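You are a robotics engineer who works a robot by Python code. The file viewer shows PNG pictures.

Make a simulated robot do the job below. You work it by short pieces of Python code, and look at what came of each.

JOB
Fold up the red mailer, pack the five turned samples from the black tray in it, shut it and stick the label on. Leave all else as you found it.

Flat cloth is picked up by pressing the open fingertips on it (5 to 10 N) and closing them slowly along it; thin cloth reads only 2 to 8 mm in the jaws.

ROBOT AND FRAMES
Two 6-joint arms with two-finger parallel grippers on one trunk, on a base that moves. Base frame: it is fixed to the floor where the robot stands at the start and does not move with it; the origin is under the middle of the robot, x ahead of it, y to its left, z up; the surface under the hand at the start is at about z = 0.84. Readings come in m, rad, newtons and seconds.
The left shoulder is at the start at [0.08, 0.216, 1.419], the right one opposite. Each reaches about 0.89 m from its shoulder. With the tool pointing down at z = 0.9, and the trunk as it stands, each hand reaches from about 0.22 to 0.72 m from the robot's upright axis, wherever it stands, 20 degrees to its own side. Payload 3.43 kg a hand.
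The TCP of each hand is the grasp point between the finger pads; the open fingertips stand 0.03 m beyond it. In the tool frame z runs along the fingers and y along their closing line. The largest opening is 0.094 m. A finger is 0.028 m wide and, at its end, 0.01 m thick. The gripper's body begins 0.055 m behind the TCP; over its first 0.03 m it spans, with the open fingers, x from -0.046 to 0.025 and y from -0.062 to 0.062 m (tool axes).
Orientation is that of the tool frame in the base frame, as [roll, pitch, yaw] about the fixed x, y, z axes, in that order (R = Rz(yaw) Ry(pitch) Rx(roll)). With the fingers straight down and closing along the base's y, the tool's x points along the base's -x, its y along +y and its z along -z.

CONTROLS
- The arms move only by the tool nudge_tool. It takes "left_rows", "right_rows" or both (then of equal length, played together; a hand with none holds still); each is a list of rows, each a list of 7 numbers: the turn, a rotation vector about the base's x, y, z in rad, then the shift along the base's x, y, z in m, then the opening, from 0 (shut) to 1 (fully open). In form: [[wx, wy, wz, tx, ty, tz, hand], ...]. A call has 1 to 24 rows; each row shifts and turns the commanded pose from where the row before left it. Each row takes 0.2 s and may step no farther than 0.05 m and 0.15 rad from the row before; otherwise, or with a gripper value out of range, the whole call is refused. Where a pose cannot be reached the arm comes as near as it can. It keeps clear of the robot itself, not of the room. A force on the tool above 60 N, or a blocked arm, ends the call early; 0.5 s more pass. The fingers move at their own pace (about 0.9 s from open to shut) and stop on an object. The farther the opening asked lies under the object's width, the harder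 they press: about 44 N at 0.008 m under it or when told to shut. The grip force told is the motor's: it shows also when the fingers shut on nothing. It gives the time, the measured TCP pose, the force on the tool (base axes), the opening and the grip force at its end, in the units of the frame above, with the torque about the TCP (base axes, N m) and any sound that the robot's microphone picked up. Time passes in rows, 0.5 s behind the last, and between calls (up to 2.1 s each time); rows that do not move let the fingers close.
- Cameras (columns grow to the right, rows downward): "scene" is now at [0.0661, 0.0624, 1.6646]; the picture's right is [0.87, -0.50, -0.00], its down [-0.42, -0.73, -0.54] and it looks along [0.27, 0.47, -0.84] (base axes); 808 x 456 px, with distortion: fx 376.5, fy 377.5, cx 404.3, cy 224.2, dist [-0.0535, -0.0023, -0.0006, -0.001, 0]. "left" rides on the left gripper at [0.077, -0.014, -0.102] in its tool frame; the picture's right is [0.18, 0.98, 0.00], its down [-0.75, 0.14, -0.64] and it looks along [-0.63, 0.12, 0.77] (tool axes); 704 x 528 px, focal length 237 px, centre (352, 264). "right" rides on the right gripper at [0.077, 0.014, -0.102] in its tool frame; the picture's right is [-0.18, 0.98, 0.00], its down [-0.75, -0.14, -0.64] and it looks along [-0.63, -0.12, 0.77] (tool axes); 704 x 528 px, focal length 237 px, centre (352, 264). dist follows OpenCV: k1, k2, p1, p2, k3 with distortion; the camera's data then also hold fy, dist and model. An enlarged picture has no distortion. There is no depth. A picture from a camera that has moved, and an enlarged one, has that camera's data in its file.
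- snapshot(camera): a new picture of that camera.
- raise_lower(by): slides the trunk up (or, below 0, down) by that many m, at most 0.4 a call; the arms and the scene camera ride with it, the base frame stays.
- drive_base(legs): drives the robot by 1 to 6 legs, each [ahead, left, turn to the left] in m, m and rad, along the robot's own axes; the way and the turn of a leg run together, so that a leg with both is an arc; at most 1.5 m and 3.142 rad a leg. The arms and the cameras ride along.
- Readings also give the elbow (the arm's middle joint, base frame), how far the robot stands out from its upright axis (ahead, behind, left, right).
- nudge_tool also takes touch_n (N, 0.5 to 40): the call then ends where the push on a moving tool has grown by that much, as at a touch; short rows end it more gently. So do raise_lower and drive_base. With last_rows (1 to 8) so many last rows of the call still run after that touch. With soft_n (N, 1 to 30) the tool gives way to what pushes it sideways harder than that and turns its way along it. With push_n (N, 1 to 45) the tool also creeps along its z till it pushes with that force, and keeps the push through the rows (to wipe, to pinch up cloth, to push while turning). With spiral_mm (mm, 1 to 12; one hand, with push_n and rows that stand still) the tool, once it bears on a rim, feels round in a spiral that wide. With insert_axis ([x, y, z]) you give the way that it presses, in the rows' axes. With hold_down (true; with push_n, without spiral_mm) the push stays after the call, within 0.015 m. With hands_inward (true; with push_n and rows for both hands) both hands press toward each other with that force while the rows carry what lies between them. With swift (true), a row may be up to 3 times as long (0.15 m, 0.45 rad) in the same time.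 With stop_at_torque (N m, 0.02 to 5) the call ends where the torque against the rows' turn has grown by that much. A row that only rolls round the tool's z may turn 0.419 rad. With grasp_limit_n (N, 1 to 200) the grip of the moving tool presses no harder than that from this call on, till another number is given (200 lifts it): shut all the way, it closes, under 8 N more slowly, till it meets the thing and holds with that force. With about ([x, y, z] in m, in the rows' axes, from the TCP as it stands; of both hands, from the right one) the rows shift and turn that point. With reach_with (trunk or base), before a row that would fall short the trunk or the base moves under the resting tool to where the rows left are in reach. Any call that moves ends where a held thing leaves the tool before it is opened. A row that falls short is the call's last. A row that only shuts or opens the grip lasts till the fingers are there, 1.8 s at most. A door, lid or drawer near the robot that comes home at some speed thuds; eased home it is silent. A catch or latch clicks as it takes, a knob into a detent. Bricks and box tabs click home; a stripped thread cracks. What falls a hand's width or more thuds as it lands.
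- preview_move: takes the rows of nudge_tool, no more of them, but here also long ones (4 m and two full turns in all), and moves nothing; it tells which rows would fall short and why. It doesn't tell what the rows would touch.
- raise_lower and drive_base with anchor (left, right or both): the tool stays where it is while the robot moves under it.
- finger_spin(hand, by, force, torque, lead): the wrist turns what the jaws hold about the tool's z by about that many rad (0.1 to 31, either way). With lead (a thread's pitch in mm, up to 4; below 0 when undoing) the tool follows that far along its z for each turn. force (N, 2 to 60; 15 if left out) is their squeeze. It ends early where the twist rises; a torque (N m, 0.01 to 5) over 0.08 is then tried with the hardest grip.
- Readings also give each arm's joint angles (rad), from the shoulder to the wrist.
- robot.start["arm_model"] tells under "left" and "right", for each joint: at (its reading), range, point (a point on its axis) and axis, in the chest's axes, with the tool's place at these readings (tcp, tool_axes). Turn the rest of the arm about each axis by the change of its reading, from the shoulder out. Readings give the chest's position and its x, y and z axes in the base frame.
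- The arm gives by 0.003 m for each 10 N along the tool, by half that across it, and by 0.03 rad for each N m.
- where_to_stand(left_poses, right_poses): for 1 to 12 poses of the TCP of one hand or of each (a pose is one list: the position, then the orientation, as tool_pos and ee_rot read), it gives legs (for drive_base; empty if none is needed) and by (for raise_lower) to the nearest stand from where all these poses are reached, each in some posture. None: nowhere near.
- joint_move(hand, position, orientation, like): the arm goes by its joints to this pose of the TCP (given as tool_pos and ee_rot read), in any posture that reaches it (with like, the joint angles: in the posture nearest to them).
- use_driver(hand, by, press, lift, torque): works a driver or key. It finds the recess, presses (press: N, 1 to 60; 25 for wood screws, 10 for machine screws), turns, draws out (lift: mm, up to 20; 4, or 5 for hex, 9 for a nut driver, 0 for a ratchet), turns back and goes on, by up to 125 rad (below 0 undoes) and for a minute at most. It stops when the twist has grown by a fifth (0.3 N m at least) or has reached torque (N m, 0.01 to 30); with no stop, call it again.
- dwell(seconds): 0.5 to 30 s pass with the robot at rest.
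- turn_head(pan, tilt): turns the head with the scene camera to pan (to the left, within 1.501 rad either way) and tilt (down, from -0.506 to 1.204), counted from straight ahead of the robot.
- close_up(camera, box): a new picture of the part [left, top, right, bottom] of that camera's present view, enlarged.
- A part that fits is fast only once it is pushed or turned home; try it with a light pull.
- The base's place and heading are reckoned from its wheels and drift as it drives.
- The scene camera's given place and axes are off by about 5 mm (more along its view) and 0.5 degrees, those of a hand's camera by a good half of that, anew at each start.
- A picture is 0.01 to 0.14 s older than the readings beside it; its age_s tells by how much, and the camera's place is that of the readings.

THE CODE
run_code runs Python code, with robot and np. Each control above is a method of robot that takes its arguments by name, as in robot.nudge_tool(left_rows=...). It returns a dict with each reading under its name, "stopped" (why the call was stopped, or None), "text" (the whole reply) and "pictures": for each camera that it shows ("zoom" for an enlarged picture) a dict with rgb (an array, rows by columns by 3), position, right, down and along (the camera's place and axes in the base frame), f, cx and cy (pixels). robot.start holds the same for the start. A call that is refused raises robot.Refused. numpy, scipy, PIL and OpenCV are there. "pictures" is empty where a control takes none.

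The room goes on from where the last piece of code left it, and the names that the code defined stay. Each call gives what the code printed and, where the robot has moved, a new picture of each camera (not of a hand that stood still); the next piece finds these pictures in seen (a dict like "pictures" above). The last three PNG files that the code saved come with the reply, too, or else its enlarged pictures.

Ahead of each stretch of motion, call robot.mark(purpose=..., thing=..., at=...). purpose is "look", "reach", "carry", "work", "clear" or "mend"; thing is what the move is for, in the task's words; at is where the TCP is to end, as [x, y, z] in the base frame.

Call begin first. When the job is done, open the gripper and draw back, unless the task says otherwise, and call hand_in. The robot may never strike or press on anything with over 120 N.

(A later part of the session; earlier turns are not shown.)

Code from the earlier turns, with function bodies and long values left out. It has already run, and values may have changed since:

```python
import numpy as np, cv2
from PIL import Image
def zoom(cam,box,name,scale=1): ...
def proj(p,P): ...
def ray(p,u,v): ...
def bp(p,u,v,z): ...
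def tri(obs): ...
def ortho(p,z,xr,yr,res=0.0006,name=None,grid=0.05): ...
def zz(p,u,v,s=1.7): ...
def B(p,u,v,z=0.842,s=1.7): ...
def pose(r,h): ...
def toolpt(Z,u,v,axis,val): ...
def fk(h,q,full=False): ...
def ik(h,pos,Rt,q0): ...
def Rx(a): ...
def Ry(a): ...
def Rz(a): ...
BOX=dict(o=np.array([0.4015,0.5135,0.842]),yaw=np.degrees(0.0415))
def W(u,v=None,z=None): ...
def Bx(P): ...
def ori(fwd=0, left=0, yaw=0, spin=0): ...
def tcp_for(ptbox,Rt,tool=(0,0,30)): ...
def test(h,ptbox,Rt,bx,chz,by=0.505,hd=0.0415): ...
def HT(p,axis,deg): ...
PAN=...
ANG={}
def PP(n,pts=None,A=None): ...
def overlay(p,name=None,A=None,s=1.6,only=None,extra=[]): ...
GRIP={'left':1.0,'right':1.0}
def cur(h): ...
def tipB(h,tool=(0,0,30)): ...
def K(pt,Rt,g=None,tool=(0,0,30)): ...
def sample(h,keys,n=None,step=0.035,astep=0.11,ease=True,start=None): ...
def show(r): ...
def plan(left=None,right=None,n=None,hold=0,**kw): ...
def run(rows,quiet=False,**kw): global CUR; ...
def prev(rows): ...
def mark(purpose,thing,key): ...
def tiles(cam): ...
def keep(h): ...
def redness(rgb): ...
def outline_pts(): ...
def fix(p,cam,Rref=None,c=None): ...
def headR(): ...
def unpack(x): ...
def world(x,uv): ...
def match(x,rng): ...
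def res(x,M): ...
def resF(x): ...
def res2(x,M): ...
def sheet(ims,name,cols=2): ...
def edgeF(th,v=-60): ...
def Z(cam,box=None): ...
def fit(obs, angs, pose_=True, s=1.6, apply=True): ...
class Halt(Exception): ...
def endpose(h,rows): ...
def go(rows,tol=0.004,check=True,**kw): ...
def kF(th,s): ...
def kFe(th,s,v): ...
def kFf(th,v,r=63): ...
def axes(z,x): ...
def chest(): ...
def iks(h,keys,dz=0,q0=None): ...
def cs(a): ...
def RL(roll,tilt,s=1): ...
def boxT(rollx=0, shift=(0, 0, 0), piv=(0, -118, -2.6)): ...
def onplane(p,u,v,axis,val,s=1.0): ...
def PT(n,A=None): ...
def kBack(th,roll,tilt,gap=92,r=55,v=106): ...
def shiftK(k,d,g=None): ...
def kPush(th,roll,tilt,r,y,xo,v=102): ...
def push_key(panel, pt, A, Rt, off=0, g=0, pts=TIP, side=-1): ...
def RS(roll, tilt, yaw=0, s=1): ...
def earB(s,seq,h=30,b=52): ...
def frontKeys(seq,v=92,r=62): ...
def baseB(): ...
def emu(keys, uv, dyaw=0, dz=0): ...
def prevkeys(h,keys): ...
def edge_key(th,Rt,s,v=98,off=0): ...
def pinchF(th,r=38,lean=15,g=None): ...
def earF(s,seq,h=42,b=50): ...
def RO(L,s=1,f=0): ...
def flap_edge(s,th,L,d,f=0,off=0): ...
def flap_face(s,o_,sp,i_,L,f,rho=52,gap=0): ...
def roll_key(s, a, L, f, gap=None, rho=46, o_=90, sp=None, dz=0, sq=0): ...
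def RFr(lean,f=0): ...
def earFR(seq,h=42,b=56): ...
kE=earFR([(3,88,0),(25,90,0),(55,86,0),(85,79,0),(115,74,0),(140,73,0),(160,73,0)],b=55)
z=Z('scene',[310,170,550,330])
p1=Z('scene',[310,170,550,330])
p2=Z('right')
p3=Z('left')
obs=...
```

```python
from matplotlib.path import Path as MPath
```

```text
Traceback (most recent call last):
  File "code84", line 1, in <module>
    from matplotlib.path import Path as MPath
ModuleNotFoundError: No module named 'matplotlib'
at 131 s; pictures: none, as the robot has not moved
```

```python
def grid(n,st=3.0):
    P=np.array(PAN[n][3],np.float32);lo,hi=P.min(0),P.max(0)
    G=[(x,y) for x in np.arange(lo[0],hi[0]+.1,st) for y in np.arange(lo[1],hi[1]+.1,st) if cv2.pointPolygonTest(P,(float(x),float(y)),False)>=0]
    for a,b in zip(P,np.roll(P,-1,0)): G+=[tuple(q) for q in np.linspace(a,b,int(np.linalg.norm(b-a)/2)+2)]
    return np.array([(x,y,-1.3) for x,y in G])
GR={n:grid(n) for n in PAN if not n.startswith('sl')}
def hboxes(w,h):
    sy=14 if h=='right' else -14
    B={}
    for s,nm in((1,'f+'),(-1,'f-')):
        B[nm+'tip']=([-14,min(s*w/2,s*(w/2+8.5)),3],[14,max(s*w/2,s*(w/2+8.5)),30])
        B[nm]=([-14,min(s*(w/2-2),s*(w/2+13.5)),-55],[14,max(s*(w/2-2),s*(w/2+13.5)),3])
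    y=max(44,w/2+15)
    B['palm']=([-25,-y,-68],[25,y,-55]);B['motor']=([-46,-22,-100],[0,22,-55]);B['body']=([-32,-46,-125],[32,46,-65])
    B['cam']=([25,sy-24,-128],[100,sy+24,-85]);B['wrist']=([-42,-42,-245],[42,42,-125])
    return {k:(np.array(a,float),np.array(b,float)) for k,(a,b) in B.items()}
def clear(key,A=None,h='right',skip=(),w=None,top=3):
    AA=dict(ANG);AA.update(A or {});p,R,g=key;w=(g or 0)*93.9 if w is None else w
    pb=Bx(p);Rb=Rz(BOX['yaw']).T@R;out=[];B=hboxes(w,h)
    for n,G in GR.items():
        if n in skip: continue
        T=PT(n,AA);Q=((G@T[:3,:3].T+T[:3,3])-pb)@Rb
        d=[]
        for k,(lo,hi) in B.items():
            e=np.maximum(lo-Q,Q-hi);dd=np.linalg.norm(np.maximum(e,0),axis=1)+np.minimum(e.max(1),0);d.append((dd.min()-1.3,k))
        m=min(d);out.append((round(float(m[0]),1),n,m[1]))
    zs=[(round(float(min((np.array([x,y,z])@Rb.T+pb)[2] for x in(lo[0],hi[0]) for y in(lo[1],hi[1]) for z in(lo[2],hi[2]))+2.6),1),'table',k) for k,(lo,hi) in B.items()]
    out.append(min(zs));return sorted(out)[:top]
def farpts(w,R):
    Rb=Rz(BOX['yaw']).T@R;s=np.sign(Rb[0,1])
    return np.array([(x,s*y,29.5) for x in(-14,14) for y in(w/2,w/2+8.5)],float)
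def earBR(ph,wall,L,f,w,off=0,h=36,b=54):
    # the far finger bears on the ear's outer face
    R=RFr(L,f);pts=farpts(w,R);AA=dict(ANG);AA.update({'eBR':ph,'back':wall});n=-PT('eBR',AA)[:3,2];Rb=Rz(BOX['yaw']).T@R
    P=PP('eBR',[(77+h,-(115.3+b),-2.6)],AA)[0];c=pts.mean(0);d=((pts-c)@Rb.T@n).min()
    return K(P+n*(off-d),R,w/93.9,c)
ANG['eFR']=83;ANG['front']=75
seq=[(-10,77,42,6,30,10),(15,78,42,8,36,0),(45,79,42,10,42,0),(75,79,40,10,44,0),(105,78,36,12,44,0),(130,77,32,14,44,0),(155,76,30,14,44,0)]
kB=[earBR(*s) for s in seq]
for s,k in zip(seq,kB): print(s,np.round(Bx(k[0])),clear(k,{'eBR':s[0],'back':s[1]},top=4))
iks('right',kB)
```

```text
(-10, 77, 42, 6, 30, 10) [  87. -184.   49.] [(-4.5, 'eBR', 'f-'), (15.2, 'oR', 'f+tip'), (17.8, 'table', 'f+tip'), (18.9, 'dR', 'motor')]
(15, 78, 42, 8, 36, 0) [  54. -187.   54.] [(-3.6, 'eBR', 'f-'), (20.1, 'oR', 'f+tip'), (22.7, 'table', 'f+tip'), (27.2, 'dR', 'motor')]
(45, 79, 42, 10, 42, 0) [  25. -179.   58.] [(0.3, 'eBR', 'f-tip'), (22.8, 'oR', 'f+tip'), (25.4, 'table', 'f+tip'), (25.5, 'eFR', 'f+tip')]
(75, 79, 40, 10, 44, 0) [   5. -158.   62.] [(0.2, 'eFR', 'f+tip'), (0.3, 'eBR', 'f-tip'), (26.4, 'oR', 'f+tip'), (29.0, 'table', 'f+tip')]
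(105, 78, 36, 12, 44, 0) [  -1. -127.   64.] [(-8.0, 'eFR', 'f+'), (0.0, 'eBR', 'f-tip'), (27.3, 'base', 'f+tip'), (27.3, 'oR', 'f+tip')]
(130, 77, 32, 14, 44, 0) [   5. -101.   64.] [(-3.8, 'eFR', 'f+'), (-0.3, 'eBR', 'f-tip'), (25.3, 'base', 'f+tip'), (27.8, 'table', 'f+tip')]
(155, 76, 30, 14, 44, 0) [ 24. -81.  60.] [(0.3, 'eBR', 'f-tip'), (6.7, 'eFR', 'palm'), (21.7, 'base', 'f+tip'), (23.2, 'back', 'f-tip')]
   right [  87. -184.   49.] [ 0.24  0.25  0.    1.27  0.73 -1.65 -1.84] 0.0
   right [  54. -187.   54.] [ 0.28  0.14  0.    1.44  0.74 -1.68 -1.83] 0.0
   right [  25. -179.   58.] [ 0.29  0.03  0.    1.58  0.75 -1.67 -1.82] 0.0
   right [   5. -158.   62.] [ 0.24 -0.05  0.    1.69  0.72 -1.66 -1.76] 0.0
   right [  -1. -127.   64.] [ 0.12 -0.11  0.    1.79  0.65 -1.57 -1.67] 0.0
   right [   5. -101.   64.] [-0.   -0.13  0.    1.82  0.56 -1.47 -1.57] 0.0
   right [ 24. -81.  60.] [-0.09 -0.08  0.    1.78  0.51 -1.43 -1.5 ] 0.0
at 131 s; pictures: none, as the robot has not moved
```

```python
def earBR(ph,wall,L,f,off=0,h=36,b=55):
    return push_key('eBR',(77+h,-(115.3+b)),{'eBR':ph,'back':wall},RFr(L,f),off)
seq=[(-10,77,44,0,12),(15,78,44,2,0),(45,79,44,6,0),(75,79,42,10,0),(105,78,38,14,0),(130,77,34,17,0),(156,76,32,19,0)]
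kB=[earBR(*s) for s in seq]
for s,k in zip(seq,kB): print(s,np.round(Bx(k[0])),clear(k,{'eBR':s[0],'back':s[1]},top=4))
iks('right',kB)
# way from the front ear round to behind the back ear
kA=[K((-42,-80,52),RFr(30,6),0),K((-22,-112,56),RFr(34,5),0),K((-2,-160,58),RFr(40,3),0),K((50,-203,48),RFr(44,0),0),K((100,-212,38),RFr(44,0),0),K((122,-192,35),RFr(44,0),0),kB[0]]
for k in kA: print(np.round(Bx(k[0])),clear(k,{},top=3))
iks('right',kA)
```

```text
(-10, 77, 44, 0, 12) [ 115. -187.   48.] [(-2.3, 'eBR', 'f+'), (19.8, 'table', 'f+tip'), (23.2, 'dR', 'motor'), (32.9, 'oR', 'f+tip')]
(15, 78, 44, 2, 0) [  82. -193.   56.] [(-2.8, 'eBR', 'f+'), (24.2, 'oR', 'f+tip'), (24.6, 'dR', 'motor'), (26.9, 'table', 'f+tip')]
(45, 79, 44, 6, 0) [  53. -186.   61.] [(0.3, 'eBR', 'f+tip'), (22.8, 'dR', 'motor'), (29.0, 'oR', 'f+tip'), (31.6, 'table', 'f+tip')]
(75, 79, 42, 10, 0) [  30. -163.   65.] [(0.2, 'eBR', 'f+tip'), (23.0, 'dR', 'body'), (33.0, 'oR', 'f+tip'), (35.6, 'table', 'f+tip')]
(105, 78, 38, 14, 0) [  22. -130.   69.] [(0.1, 'eBR', 'f-tip'), (28.2, 'eFR', 'f+'), (34.8, 'dR', 'body'), (35.4, 'oR', 'f+tip')]
(130, 77, 34, 17, 0) [  28. -105.   69.] [(-0.3, 'eBR', 'f-tip'), (22.1, 'eFR', 'palm'), (35.1, 'base', 'f+tip'), (35.6, 'dR', 'palm')]
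(156, 76, 32, 19, 0) [ 46. -84.  65.] [(-0.4, 'eBR', 'f-tip'), (12.1, 'eFR', 'palm'), (21.0, 'back', 'f-tip'), (22.5, 'lid', 'palm')]
   right [ 115. -187.   48.] [ 0.22  0.42  0.    1.01  0.73 -1.67 -1.89] 0.0
   right [  82. -193.   56.] [ 0.26  0.29  0.    1.23  0.74 -1.73 -1.86] 0.0
   right [  53. -186.   61.] [ 0.28  0.16  0.    1.42  0.76 -1.72 -1.82] 0.0
   right [  30. -163.   65.] [ 0.24  0.03  0.    1.6   0.75 -1.66 -1.77] 0.0
   right [  22. -130.   69.] [ 0.13 -0.06  0.    1.74  0.69 -1.54 -1.67] 0.0
   right [  28. -105.   69.] [ 0.02 -0.09  0.    1.79  0.6  -1.43 -1.59] 0.0
   right [ 46. -84.  65.] [-0.07 -0.07  0.    1.75  0.55 -1.35 -1.52] 0.0
[-45. -95.  78.] [(5.9, 'eFR', 'f+'), (34.5, 'front', 'f+'), (44.3, 'base', 'f+tip')]
[ -25. -129.   81.] [(-5.4, 'eFR', 'f+tip'), (47.6, 'oR', 'f+tip'), (47.8, 'base', 'f+tip')]
[  -4. -179.   81.] [(25.9, 'eFR', 'f+tip'), (48.7, 'oR', 'f+tip'), (51.3, 'table', 'f+tip')]
[  50. -224.   70.] [(38.2, 'iR', 'f+tip'), (39.7, 'sR', 'f-tip'), (40.9, 'table', 'f+tip')]
[ 100. -233.   60.] [(14.8, 'eBR', 'f-tip'), (30.9, 'table', 'f+tip'), (33.4, 'iR', 'f+tip')]
[ 122. -213.   57.] [(9.7, 'eBR', 'f+tip'), (27.9, 'table', 'f+tip'), (43.4, 'oR', 'f+tip')]
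[ 115. -187.   48.] [(-2.9, 'eBR', 'f+'), (19.8, 'table', 'f+tip'), (23.1, 'dR', 'motor')]
   right [-45. -95.  78.] [-0.03 -0.19  0.    1.95  0.53 -1.66 -1.52] 0.0
   right [ -25. -129.   81.] [ 0.11 -0.11  0.    1.86  0.61 -1.74 -1.63] 0.0
   right [  -4. -179.   81.] [ 0.28  0.02  0.    1.69  0.7  -1.85 -1.76] 0.0
   right [  50. -224.   70.] [ 0.35  0.25  0.    1.33  0.72 -1.87 -1.88] 0.0
   right [ 100. -233.   60.] [ 0.32  0.42  0.    1.05  0.71 -1.77 -1.94] 0.0
   right [ 122. -213.   57.] [ 0.27  0.47  0.    0.95  0.72 -1.7  -1.93] 0.0
   right [ 115. -187.   48.] [ 0.22  0.42  0.    1.01  0.73 -1.67 -1.89] 0.0
at 131 s; pictures: none, as the robot has not moved
```

```python
seq=[(-10,77,44,-3,22),(15,78,44,1,2),(45,79,44,6,0),(75,79,42,10,0),(105,78,38,14,0),(130,77,34,17,0),(156,76,32,19,0)]
kA=[K((-40,-80,52),RFr(30,6),0),K((-15,-112,56),RFr(34,5),0),K((10,-160,56),RFr(40,3),0),K((62,-200,46),RFr(44,0),0),K((112,-208,37),RFr(44,-2),0),earBR(*seq[0])]
for k in kA[-3:]: print(np.round(Bx(k[0])),clear(k,{},top=2))
rA=plan(right=kA,n=12);prev(rA)
robot.mark(purpose='work',thing='hold the red mailer down by its left inner wall',at=[float(a) for a in cur('left')[0]-[0,0,0.004]])
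run({'left_rows':[[0,0,0,0,0,0,GRIP['left']]]*3},push_n=14,insert_axis=[0,0,-1],hold_down=True)
mark('reach','back-right ear of the red mailer',kA[-1])
go(plan(right=kA,n=12),tol=0.006)
p1=Z('scene',[310,170,550,330]);overlay(p1,'a.png')
p2=Z('right');overlay(p2,'b.png')
p3=Z('left');overlay(p3,'c.png')
```

```text
[  62. -221.   68.] [(31.0, 'eBR', 'f-tip'), (36.2, 'iR', 'f+tip')]
[ 113. -229.   59.] [(11.2, 'eBR', 'f+tip'), (29.7, 'table', 'f-tip')]
[ 126. -185.   46.] [(8.6, 'eBR', 'f+'), (17.2, 'table', 'f-tip')]
12 rows: every row is in reach
t=131.9 stopped=None
left tip [-5.5 93.7 69. ] F [0.5 2.9 9.9] T [-0.22, 0.06, 0.0] open 0.0559 grip 0.0
right tip [-67.5 -69.1  46.8] F [0.7 0.4 0.8] T [-0.02, -0.04, 0.0] open 0.0001 grip 33.9
left joints allow a turn about the tool's z of: [3.316, -2.443]
chest z 1.438
t=134.8 stopped=None
left tip [-5.  93.  61.5] F [0.4 1.7 9.8] T [-0.25, 0.05, 0.0] open 0.0560 grip 0.0
right tip [ 124.3 -162.2   24.2] F [-0.8 -0.5  0.6] T [-0.03, 0.01, 0.0] open 0.0001 grip 34.1
right joints allow a turn about the tool's z of: [4.887, -1.047]
chest z 1.438
at 135 s; pictures: scene, right, left, a.png, b.png, c.png
```

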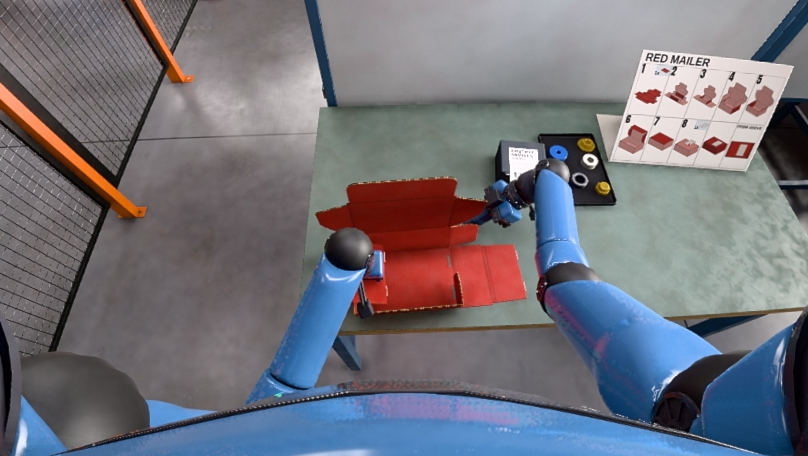

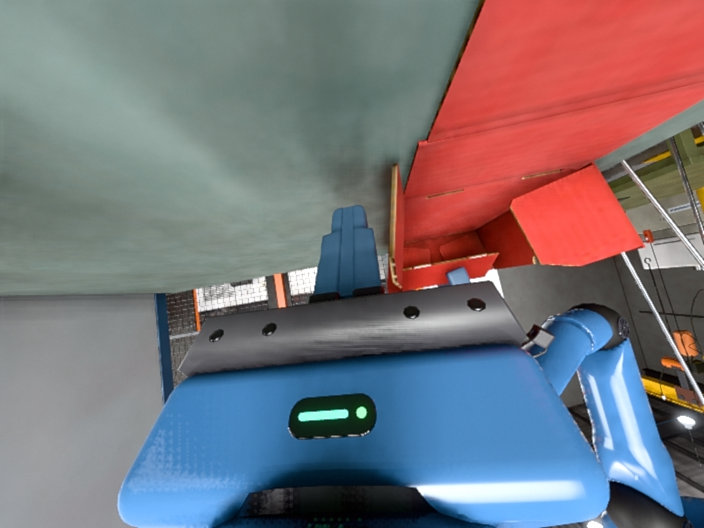

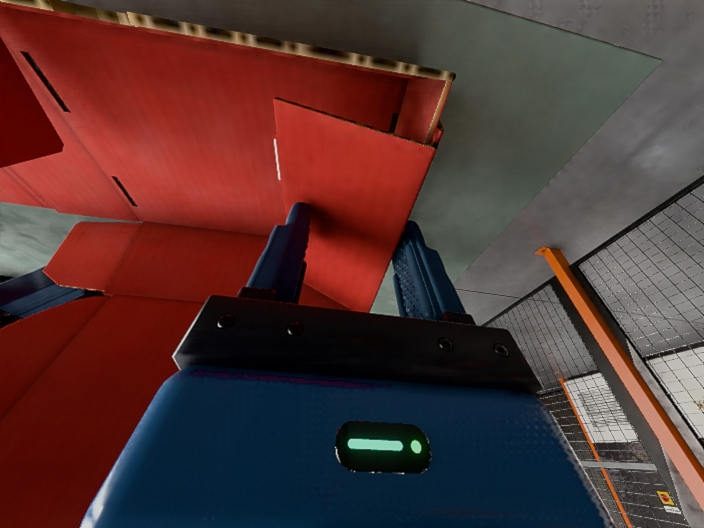

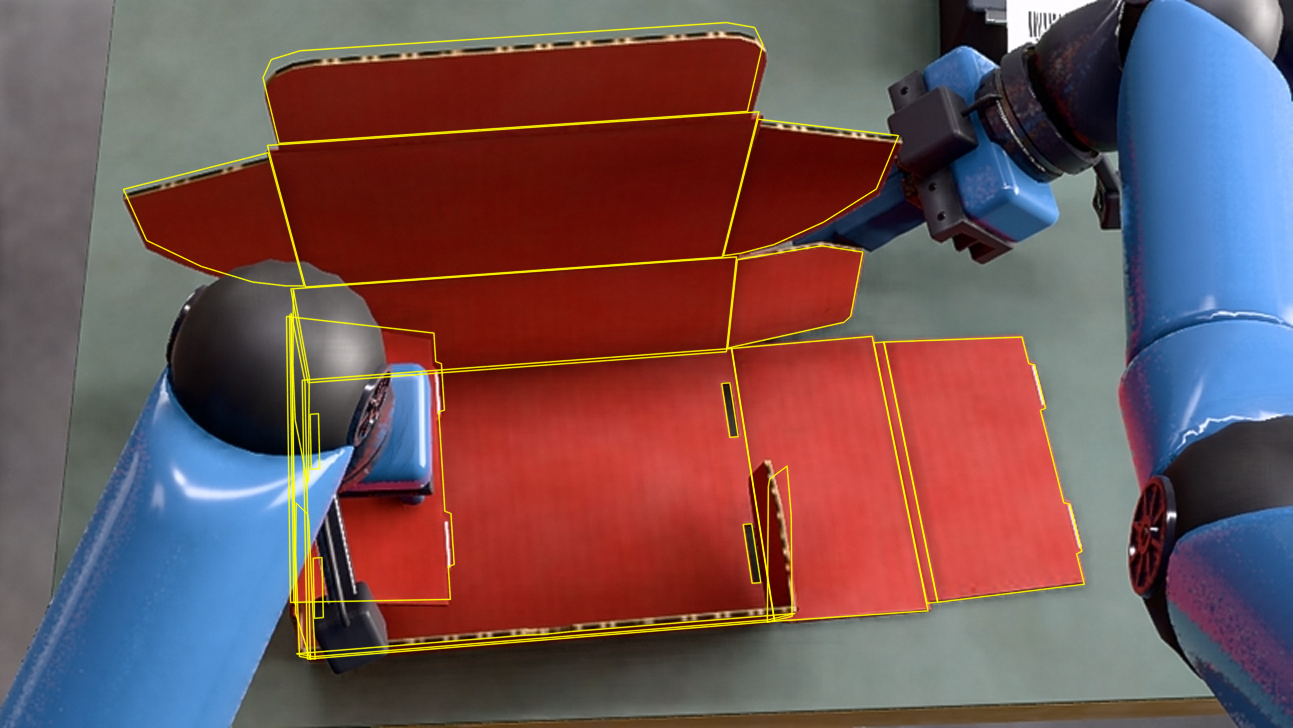

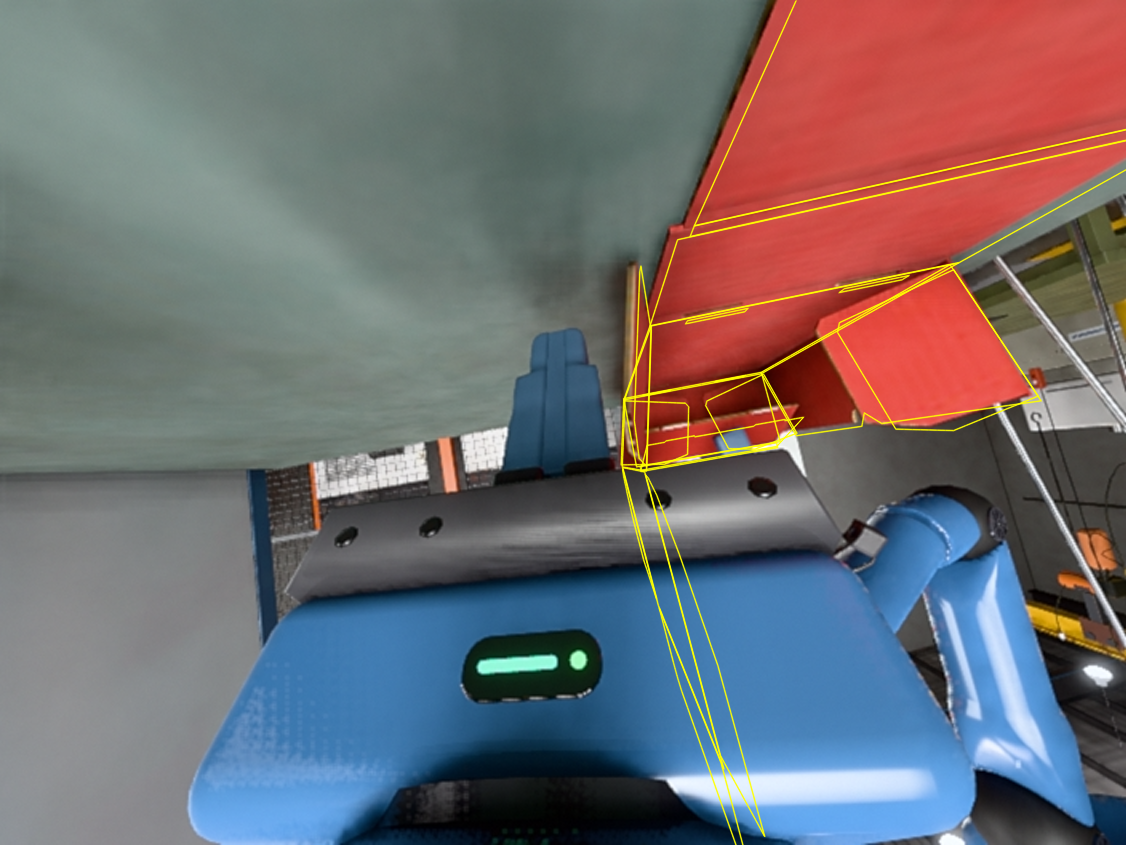

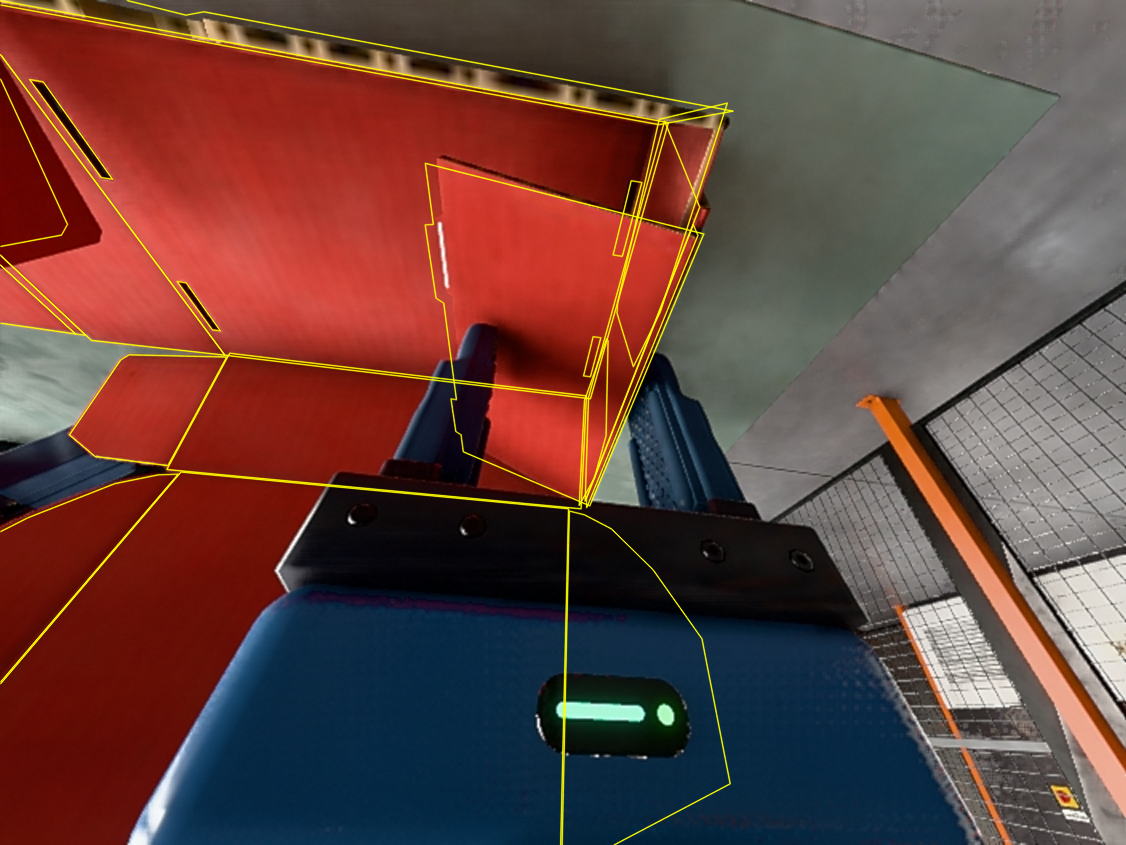

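```python
seq=[(15,78,44,1,2),(45,79,44,6,0),(75,79,42,10,0),(105,79,38,14,0),(132,78,34,17,0),(161,77.5,32,19,0)]
kB=[earBR(*s) for s in seq];ANG['eFR']=93
print(clear(kB[-1],{'eBR':161,'back':77.5}))
mark('work','fold the back-right ear of the red mailer',kB[-1])
go(plan(right=kB,n=13,hold=2),tol=0.008)
ANG['eBR']=161
p1=Z('scene',[310,170,550,330]);overlay(p1,'a.png')
p2=Z('right');overlay(p2,'b.png')
p3=Z('left');overlay(p3,'c.png')
```

```text
[(-0.3, 'eBR', 'f-tip'), (15.8, 'lid', 'palm'), (16.2, 'eFR', 'palm')]
t=138.1 stopped=None
left tip [-4.1 92.9 52.5] F [ 1.9 -0.3 10.2] T [-0.28, 0.01, 0.05] open 0.0561 grip 0.1
right tip [ 58.  -67.   40.6] F [-0.4 -0.5 -0.3] T [-0.02, 0.03, 0.03] open 0.0001 grip 34.8
right joints allow a turn about the tool's z of: [4.538, -1.396]
chest z 1.438
at 138 s; pictures: scene, right, left, a.png, b.png, c.png
```

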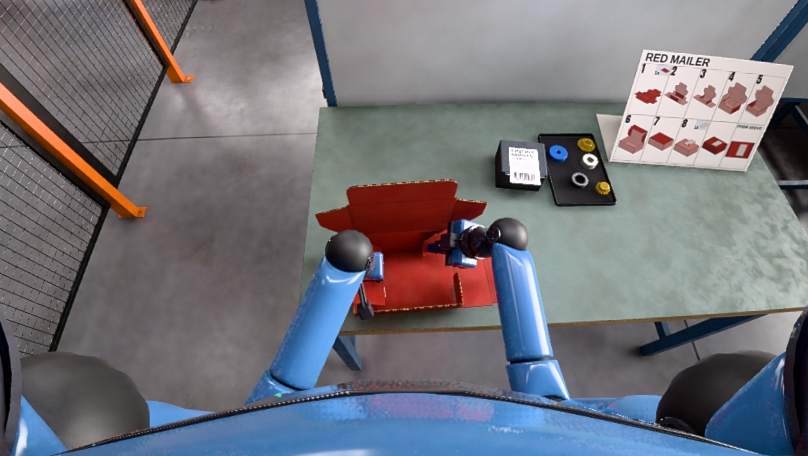

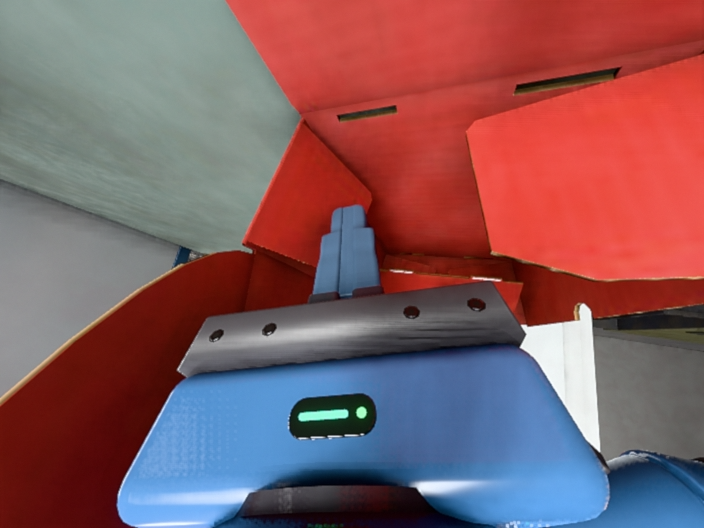

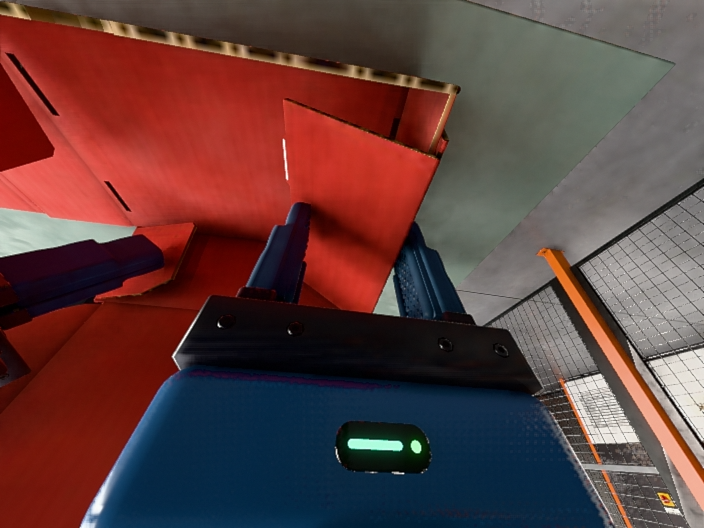

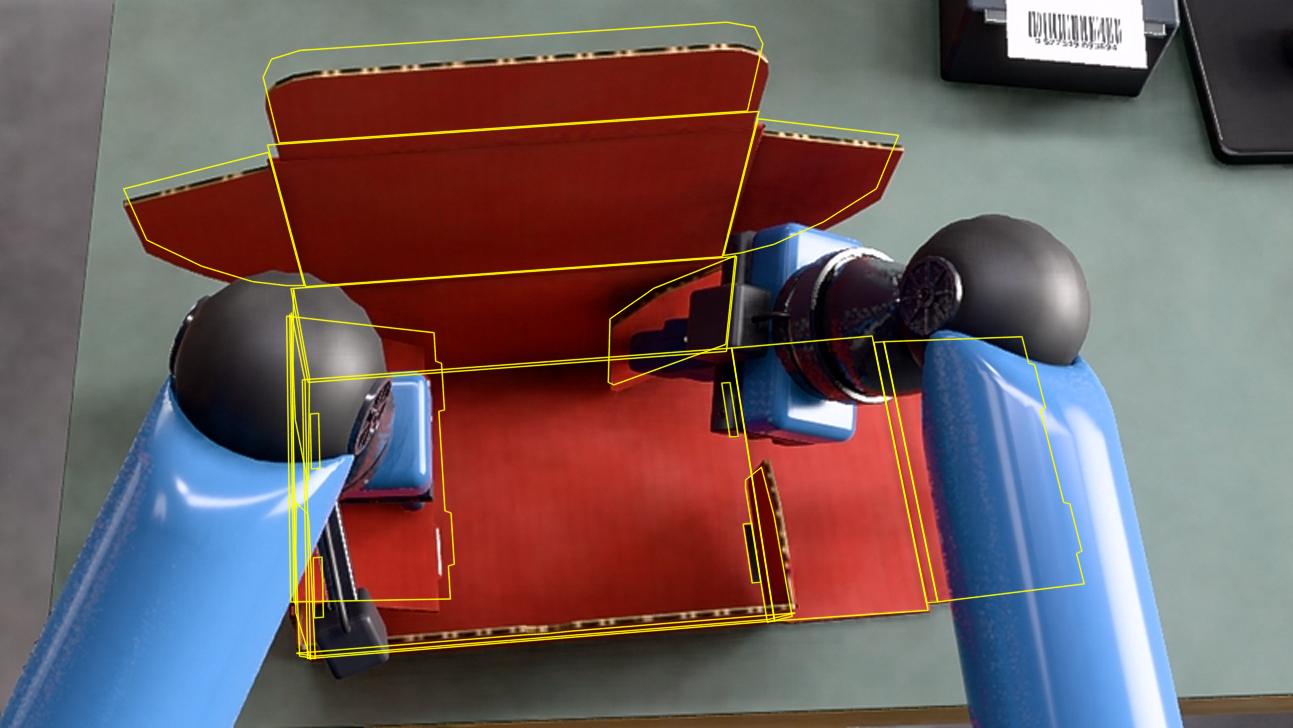

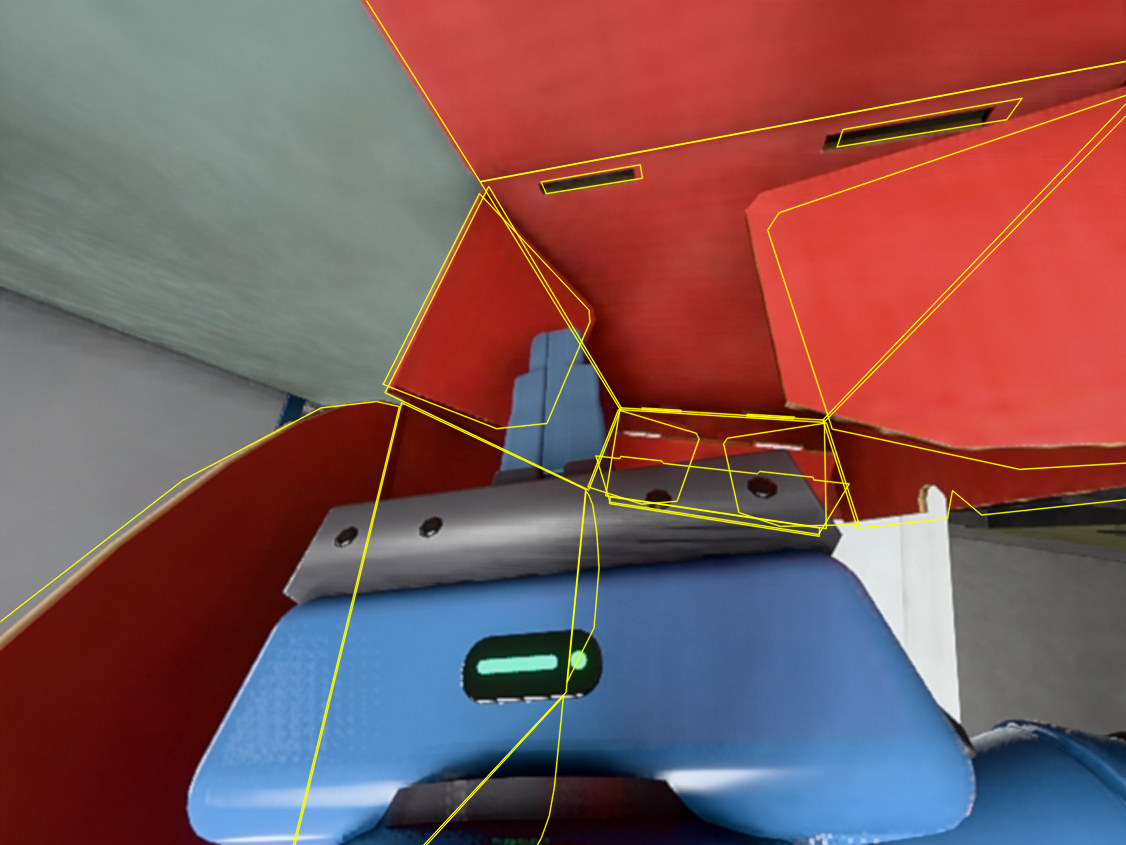

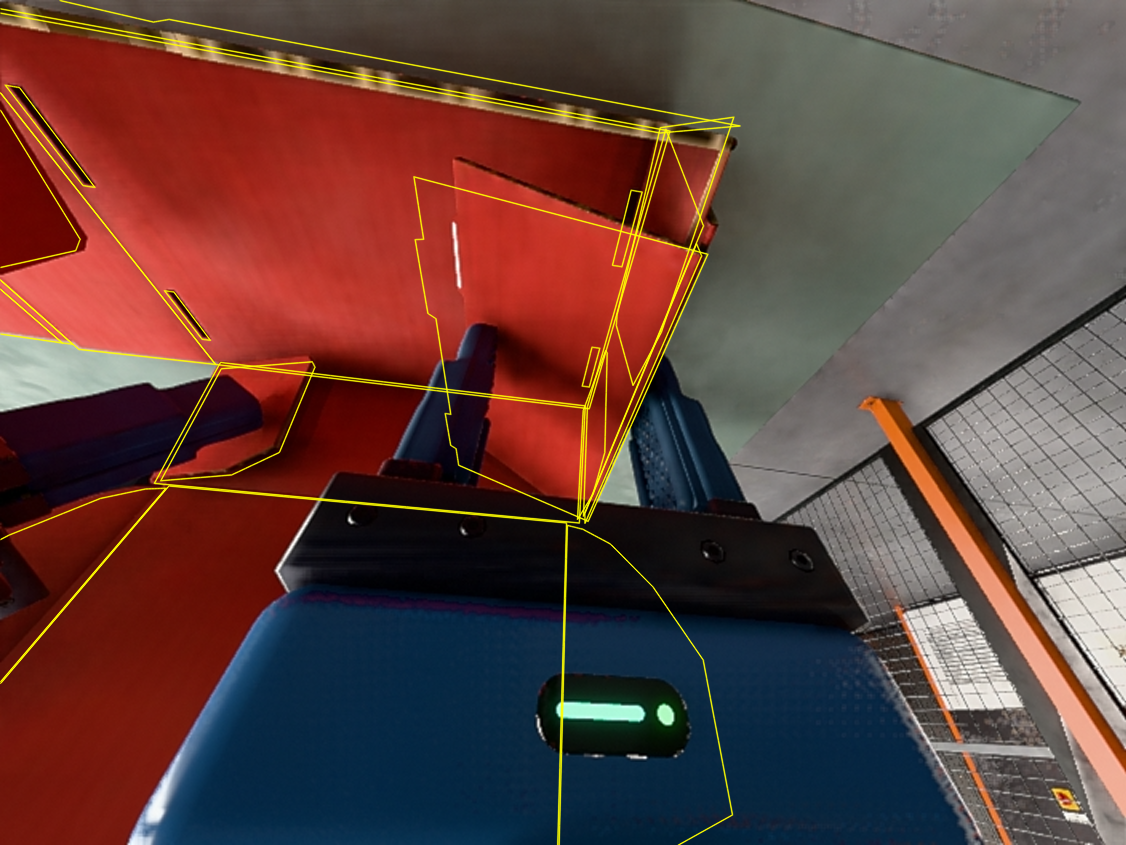

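```python
obs=[(p3,733,139,'front',(-154.5,115,-2.6)),(p3,455,159,'iL',(-70.8,279,-2.6)),(p3,716,226,'oL',(-78,196.5,-2.6)),(p3,703,252,'iL',(-74,202.3,-2.6)),
     (p3,13,86,'base',(-56.4,-112,0)),(p3,88,186,'base',(-24.6,-112,0)),(p3,170,291,'base',(24.6,-112,0)),(p3,206,339,'base',(56.4,-112,0)),
     (p1,727,383,'base',(56.4,-112,0)),(p1,734,437,'base',(24.6,-112,0)),(p1,125,206,'dL',(272.5,175.8,0)),(p1,903,152,'dR',(272.5,-175.8,0)),(p1,737,262,'back',(154.5,-107.5,0)),(p3,166,484,'back',(154.5,-107.5,0)),(p1,438,612,'iL',(-70.8,279,-2.6)),(p1,792,607,'front',(-154.5,-115,0))]
fit(obs,['front','iL','sL','oL','back','lid'],apply=True)
overlay(p1,'a.png');overlay(p3,'c.png');print(BOX,tipB('left'),tipB('right'))
z=Z('left',[400,70,500,170]);Image.fromarray(z['rgb']).save('b.png')
```

```text
shift [ 0.03 -0.7  -0.17] {'front': np.float64(77.8), 'iL': np.float64(106.6), 'sL': np.float64(16.9), 'oL': np.float64(90.7), 'back': np.float64(78.7), 'lid': np.float64(18.1)} res [0.7 0.1 0.6 1.5 0.9 0.7 1.4 1.1 0.1 0.7 0.5 0.6 6.4 1.7 0.9 1.3]
{'o': array([0.40975069, 0.55386852, 0.844     ]), 'yaw': np.float64(6.675536638460575)} [-4.3 93.6 52.5] [ 58.2 -66.1  40.6]
at 138 s; pictures: a.png, c.png, b.png
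```

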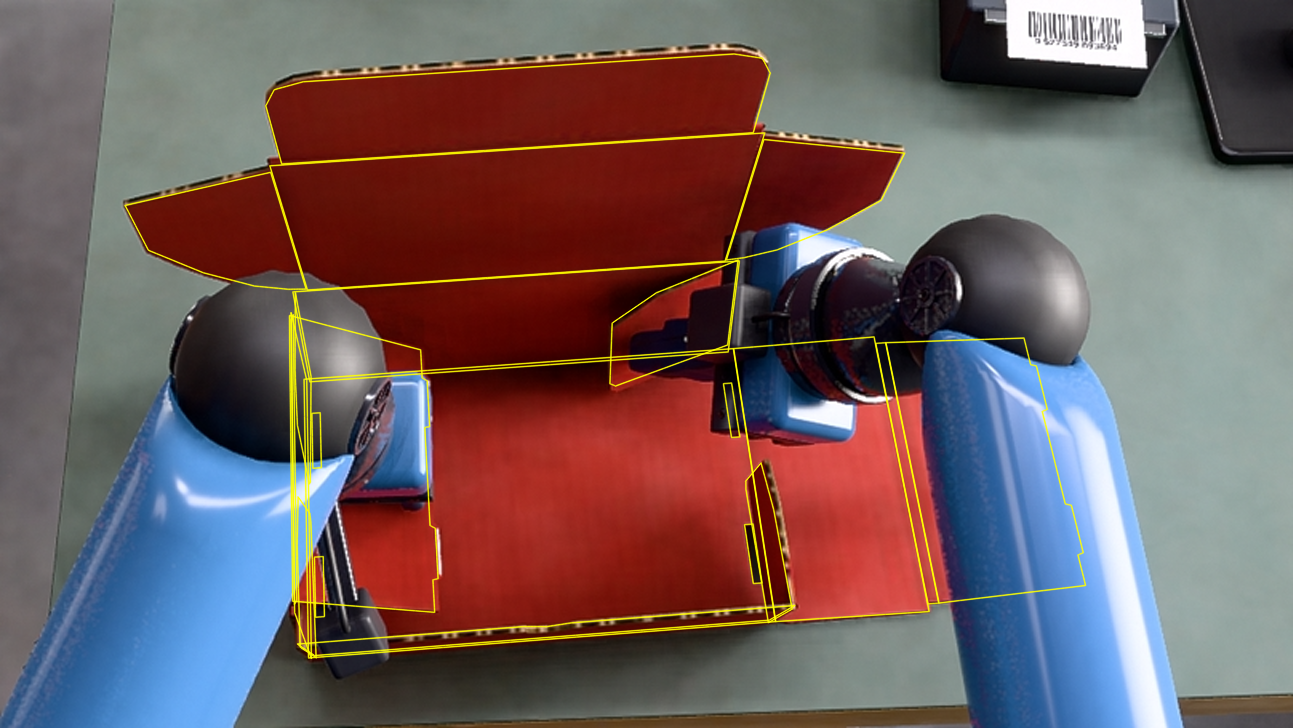

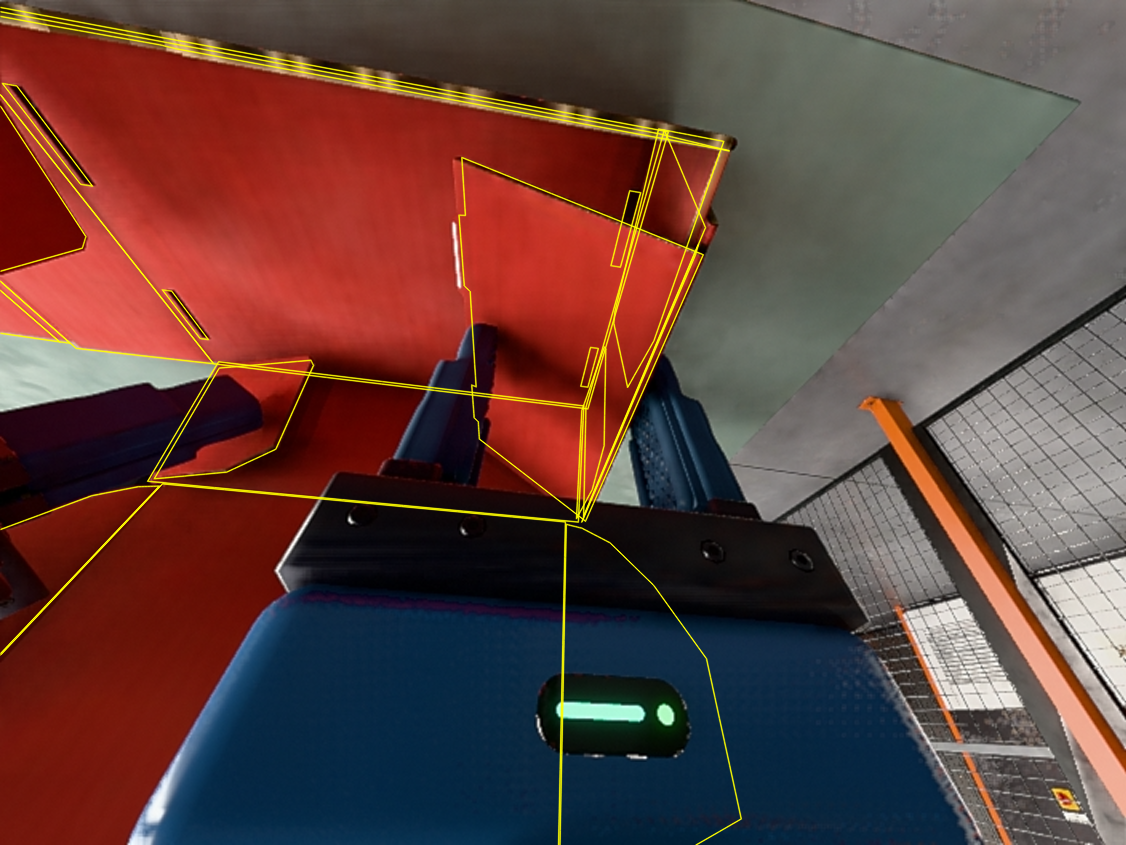

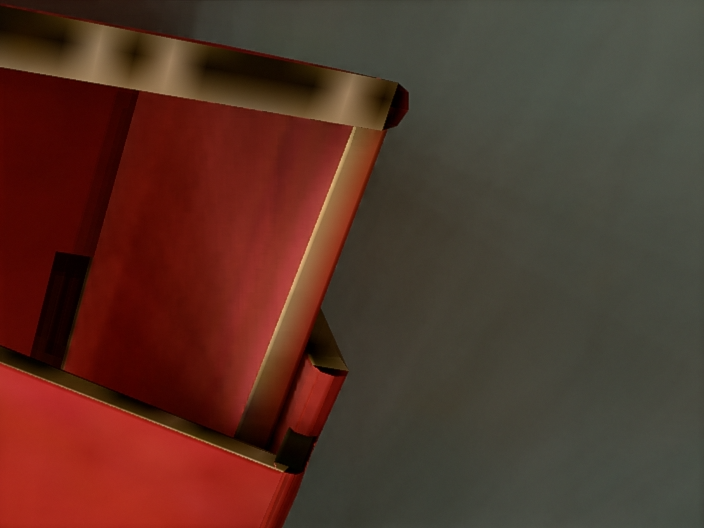

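```python
ANG['eBR']=86;ANG['eFR']=93
def onears(z,w,L=13,v=-116,u=0): return K((u,v,z),RFr(L,0),w/93.9)
for z,w,A in[(90,84,{}),(79,84,{}),(72.5,56,{'front':88,'back':88,'lid':20})]:
    for L in(10,14,18): print(z,w,L,clear(onears(z,w,L),A,top=4))
kC=[K((32,-96,58),RFr(30,14),0),K((16,-124,84),RFr(24,8),0.15),onears(98,70,18,-122,4),onears(88,84,16)]
for k in kC: print(np.round(Bx(k[0])),clear(k,{},top=3))
iks('right',kC)
for a in(123,135,150,165,175,180):
    k=roll_key(1,a,0,12);print(a,np.round(Bx(k[0]+k[1]@[0,0,.03]),1),round(k[2]*93.9,1))
```

```text
90 84 10 [(9.6, 'eBR', 'f-tip'), (10.1, 'eFR', 'f+tip'), (20.2, 'dR', 'palm'), (20.3, 'lid', 'palm')]
90 84 14 [(9.3, 'eBR', 'f-tip'), (10.2, 'eFR', 'f+tip'), (20.2, 'dR', 'palm'), (21.7, 'lid', 'palm')]
90 84 18 [(8.9, 'eBR', 'f-tip'), (10.2, 'eFR', 'f+tip'), (20.2, 'dR', 'palm'), (24.2, 'lid', 'palm')]
79 84 10 [(-1.2, 'eBR', 'f-tip'), (-0.7, 'eFR', 'f+tip'), (21.5, 'dR', 'palm'), (21.5, 'lid', 'palm')]
79 84 14 [(-1.4, 'eBR', 'f-tip'), (-0.5, 'eFR', 'f+tip'), (21.5, 'dR', 'palm'), (22.9, 'lid', 'palm')]
79 84 18 [(-1.6, 'eBR', 'f-tip'), (-0.3, 'eFR', 'f+tip'), (21.6, 'dR', 'palm'), (25.4, 'lid', 'palm')]
72.5 56 10 [(-10.1, 'dR', 'body'), (-4.3, 'lid', 'body'), (-1.7, 'tuck', 'wrist'), (-1.6, 'eBR', 'f-tip')]
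72.5 56 14 [(-9.3, 'dR', 'body'), (-1.7, 'eBR', 'f-tip'), (-0.5, 'eFR', 'f+tip'), (0.8, 'lid', 'body')]
72.5 56 18 [(-8.5, 'dR', 'body'), (-1.9, 'eBR', 'f-tip'), (-0.3, 'eFR', 'f+tip'), (6.7, 'lid', 'body')]
[  25. -111.   83.] [(-2.7, 'eBR', 'f-tip'), (26.8, 'dR', 'body'), (29.5, 'lid', 'body')]
[  12. -136.  111.] [(10.8, 'eBR', 'f-tip'), (23.1, 'eFR', 'f+tip'), (29.1, 'dR', 'body')]
[   4. -131.  127.] [(18.3, 'eBR', 'f-tip'), (20.7, 'eFR', 'f+tip'), (22.3, 'dR', 'palm')]
[  -0. -124.  117.] [(7.1, 'eBR', 'f-tip'), (8.2, 'eFR', 'f+tip'), (20.5, 'dR', 'palm')]
   right [  25. -111.   83.] [ 0.   -0.07  0.    1.84  0.53 -1.54 -1.54] 0.0
   right [  12. -136.  111.] [ 0.03 -0.03  0.    1.93  0.44 -1.77 -1.53] 0.0
   right [   4. -131.  127.] [-0.04  0.04  0.    1.93  0.34 -1.96 -1.47] 0.0
   right [  -0. -124.  117.] [-0.08  0.02  0.    1.93  0.3  -1.93 -1.46] 0.0
123 [-7.9 97.9 58.4] 48.2
135 [ -7.9 100.7  50.2] 42.6
150 [ -7.9 105.2  42. ] 33.5
165 [ -7.9 110.2  36.3] 23.7
175 [ -7.9 113.7  34.2] 16.5
180 [ -7.9 115.6  33.7] 12.9
at 138 s; pictures: none, as the robot has not moved
```

```python
kC=[K((32,-96,58),RFr(30,14),0),K((16,-124,84),RFr(24,9),0.15),K((4,-122,96),RFr(19,4),0.75),onears(87,84,16)]
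kL=[K((-6,93.6,61),RO(0,1,12),GRIP['left'])]
mark('reach','tops of both right ears, to draw the long walls upright',kC[-1])
go(plan(left=kL,right=kC,n=9),tol=0.008)
p1=Z('scene',[310,170,550,330]);overlay(p1,'a.png')
p2=Z('right');overlay(p2,'b.png')
p3=Z('left');overlay(p3,'c.png')
```

```text
t=141.0 stopped=None
left tip [-9.2 93.5 58.9] F [ 0.1 -1.   1.1] T [-0.09, 0.01, 0.06] open 0.0564 grip 0.7
right tip [  -0.  -116.7   87.5] F [ 0.3 -0.4 -0.4] T [-0.02, -0.01, 0.0] open 0.0843 grip 0.1
left joints allow a turn about the tool's z of: [3.491, -2.443]
right joints allow a turn about the tool's z of: [4.363, -1.396]
chest z 1.438
at 141 s; pictures: scene, right, left, a.png, b.png, c.png
```

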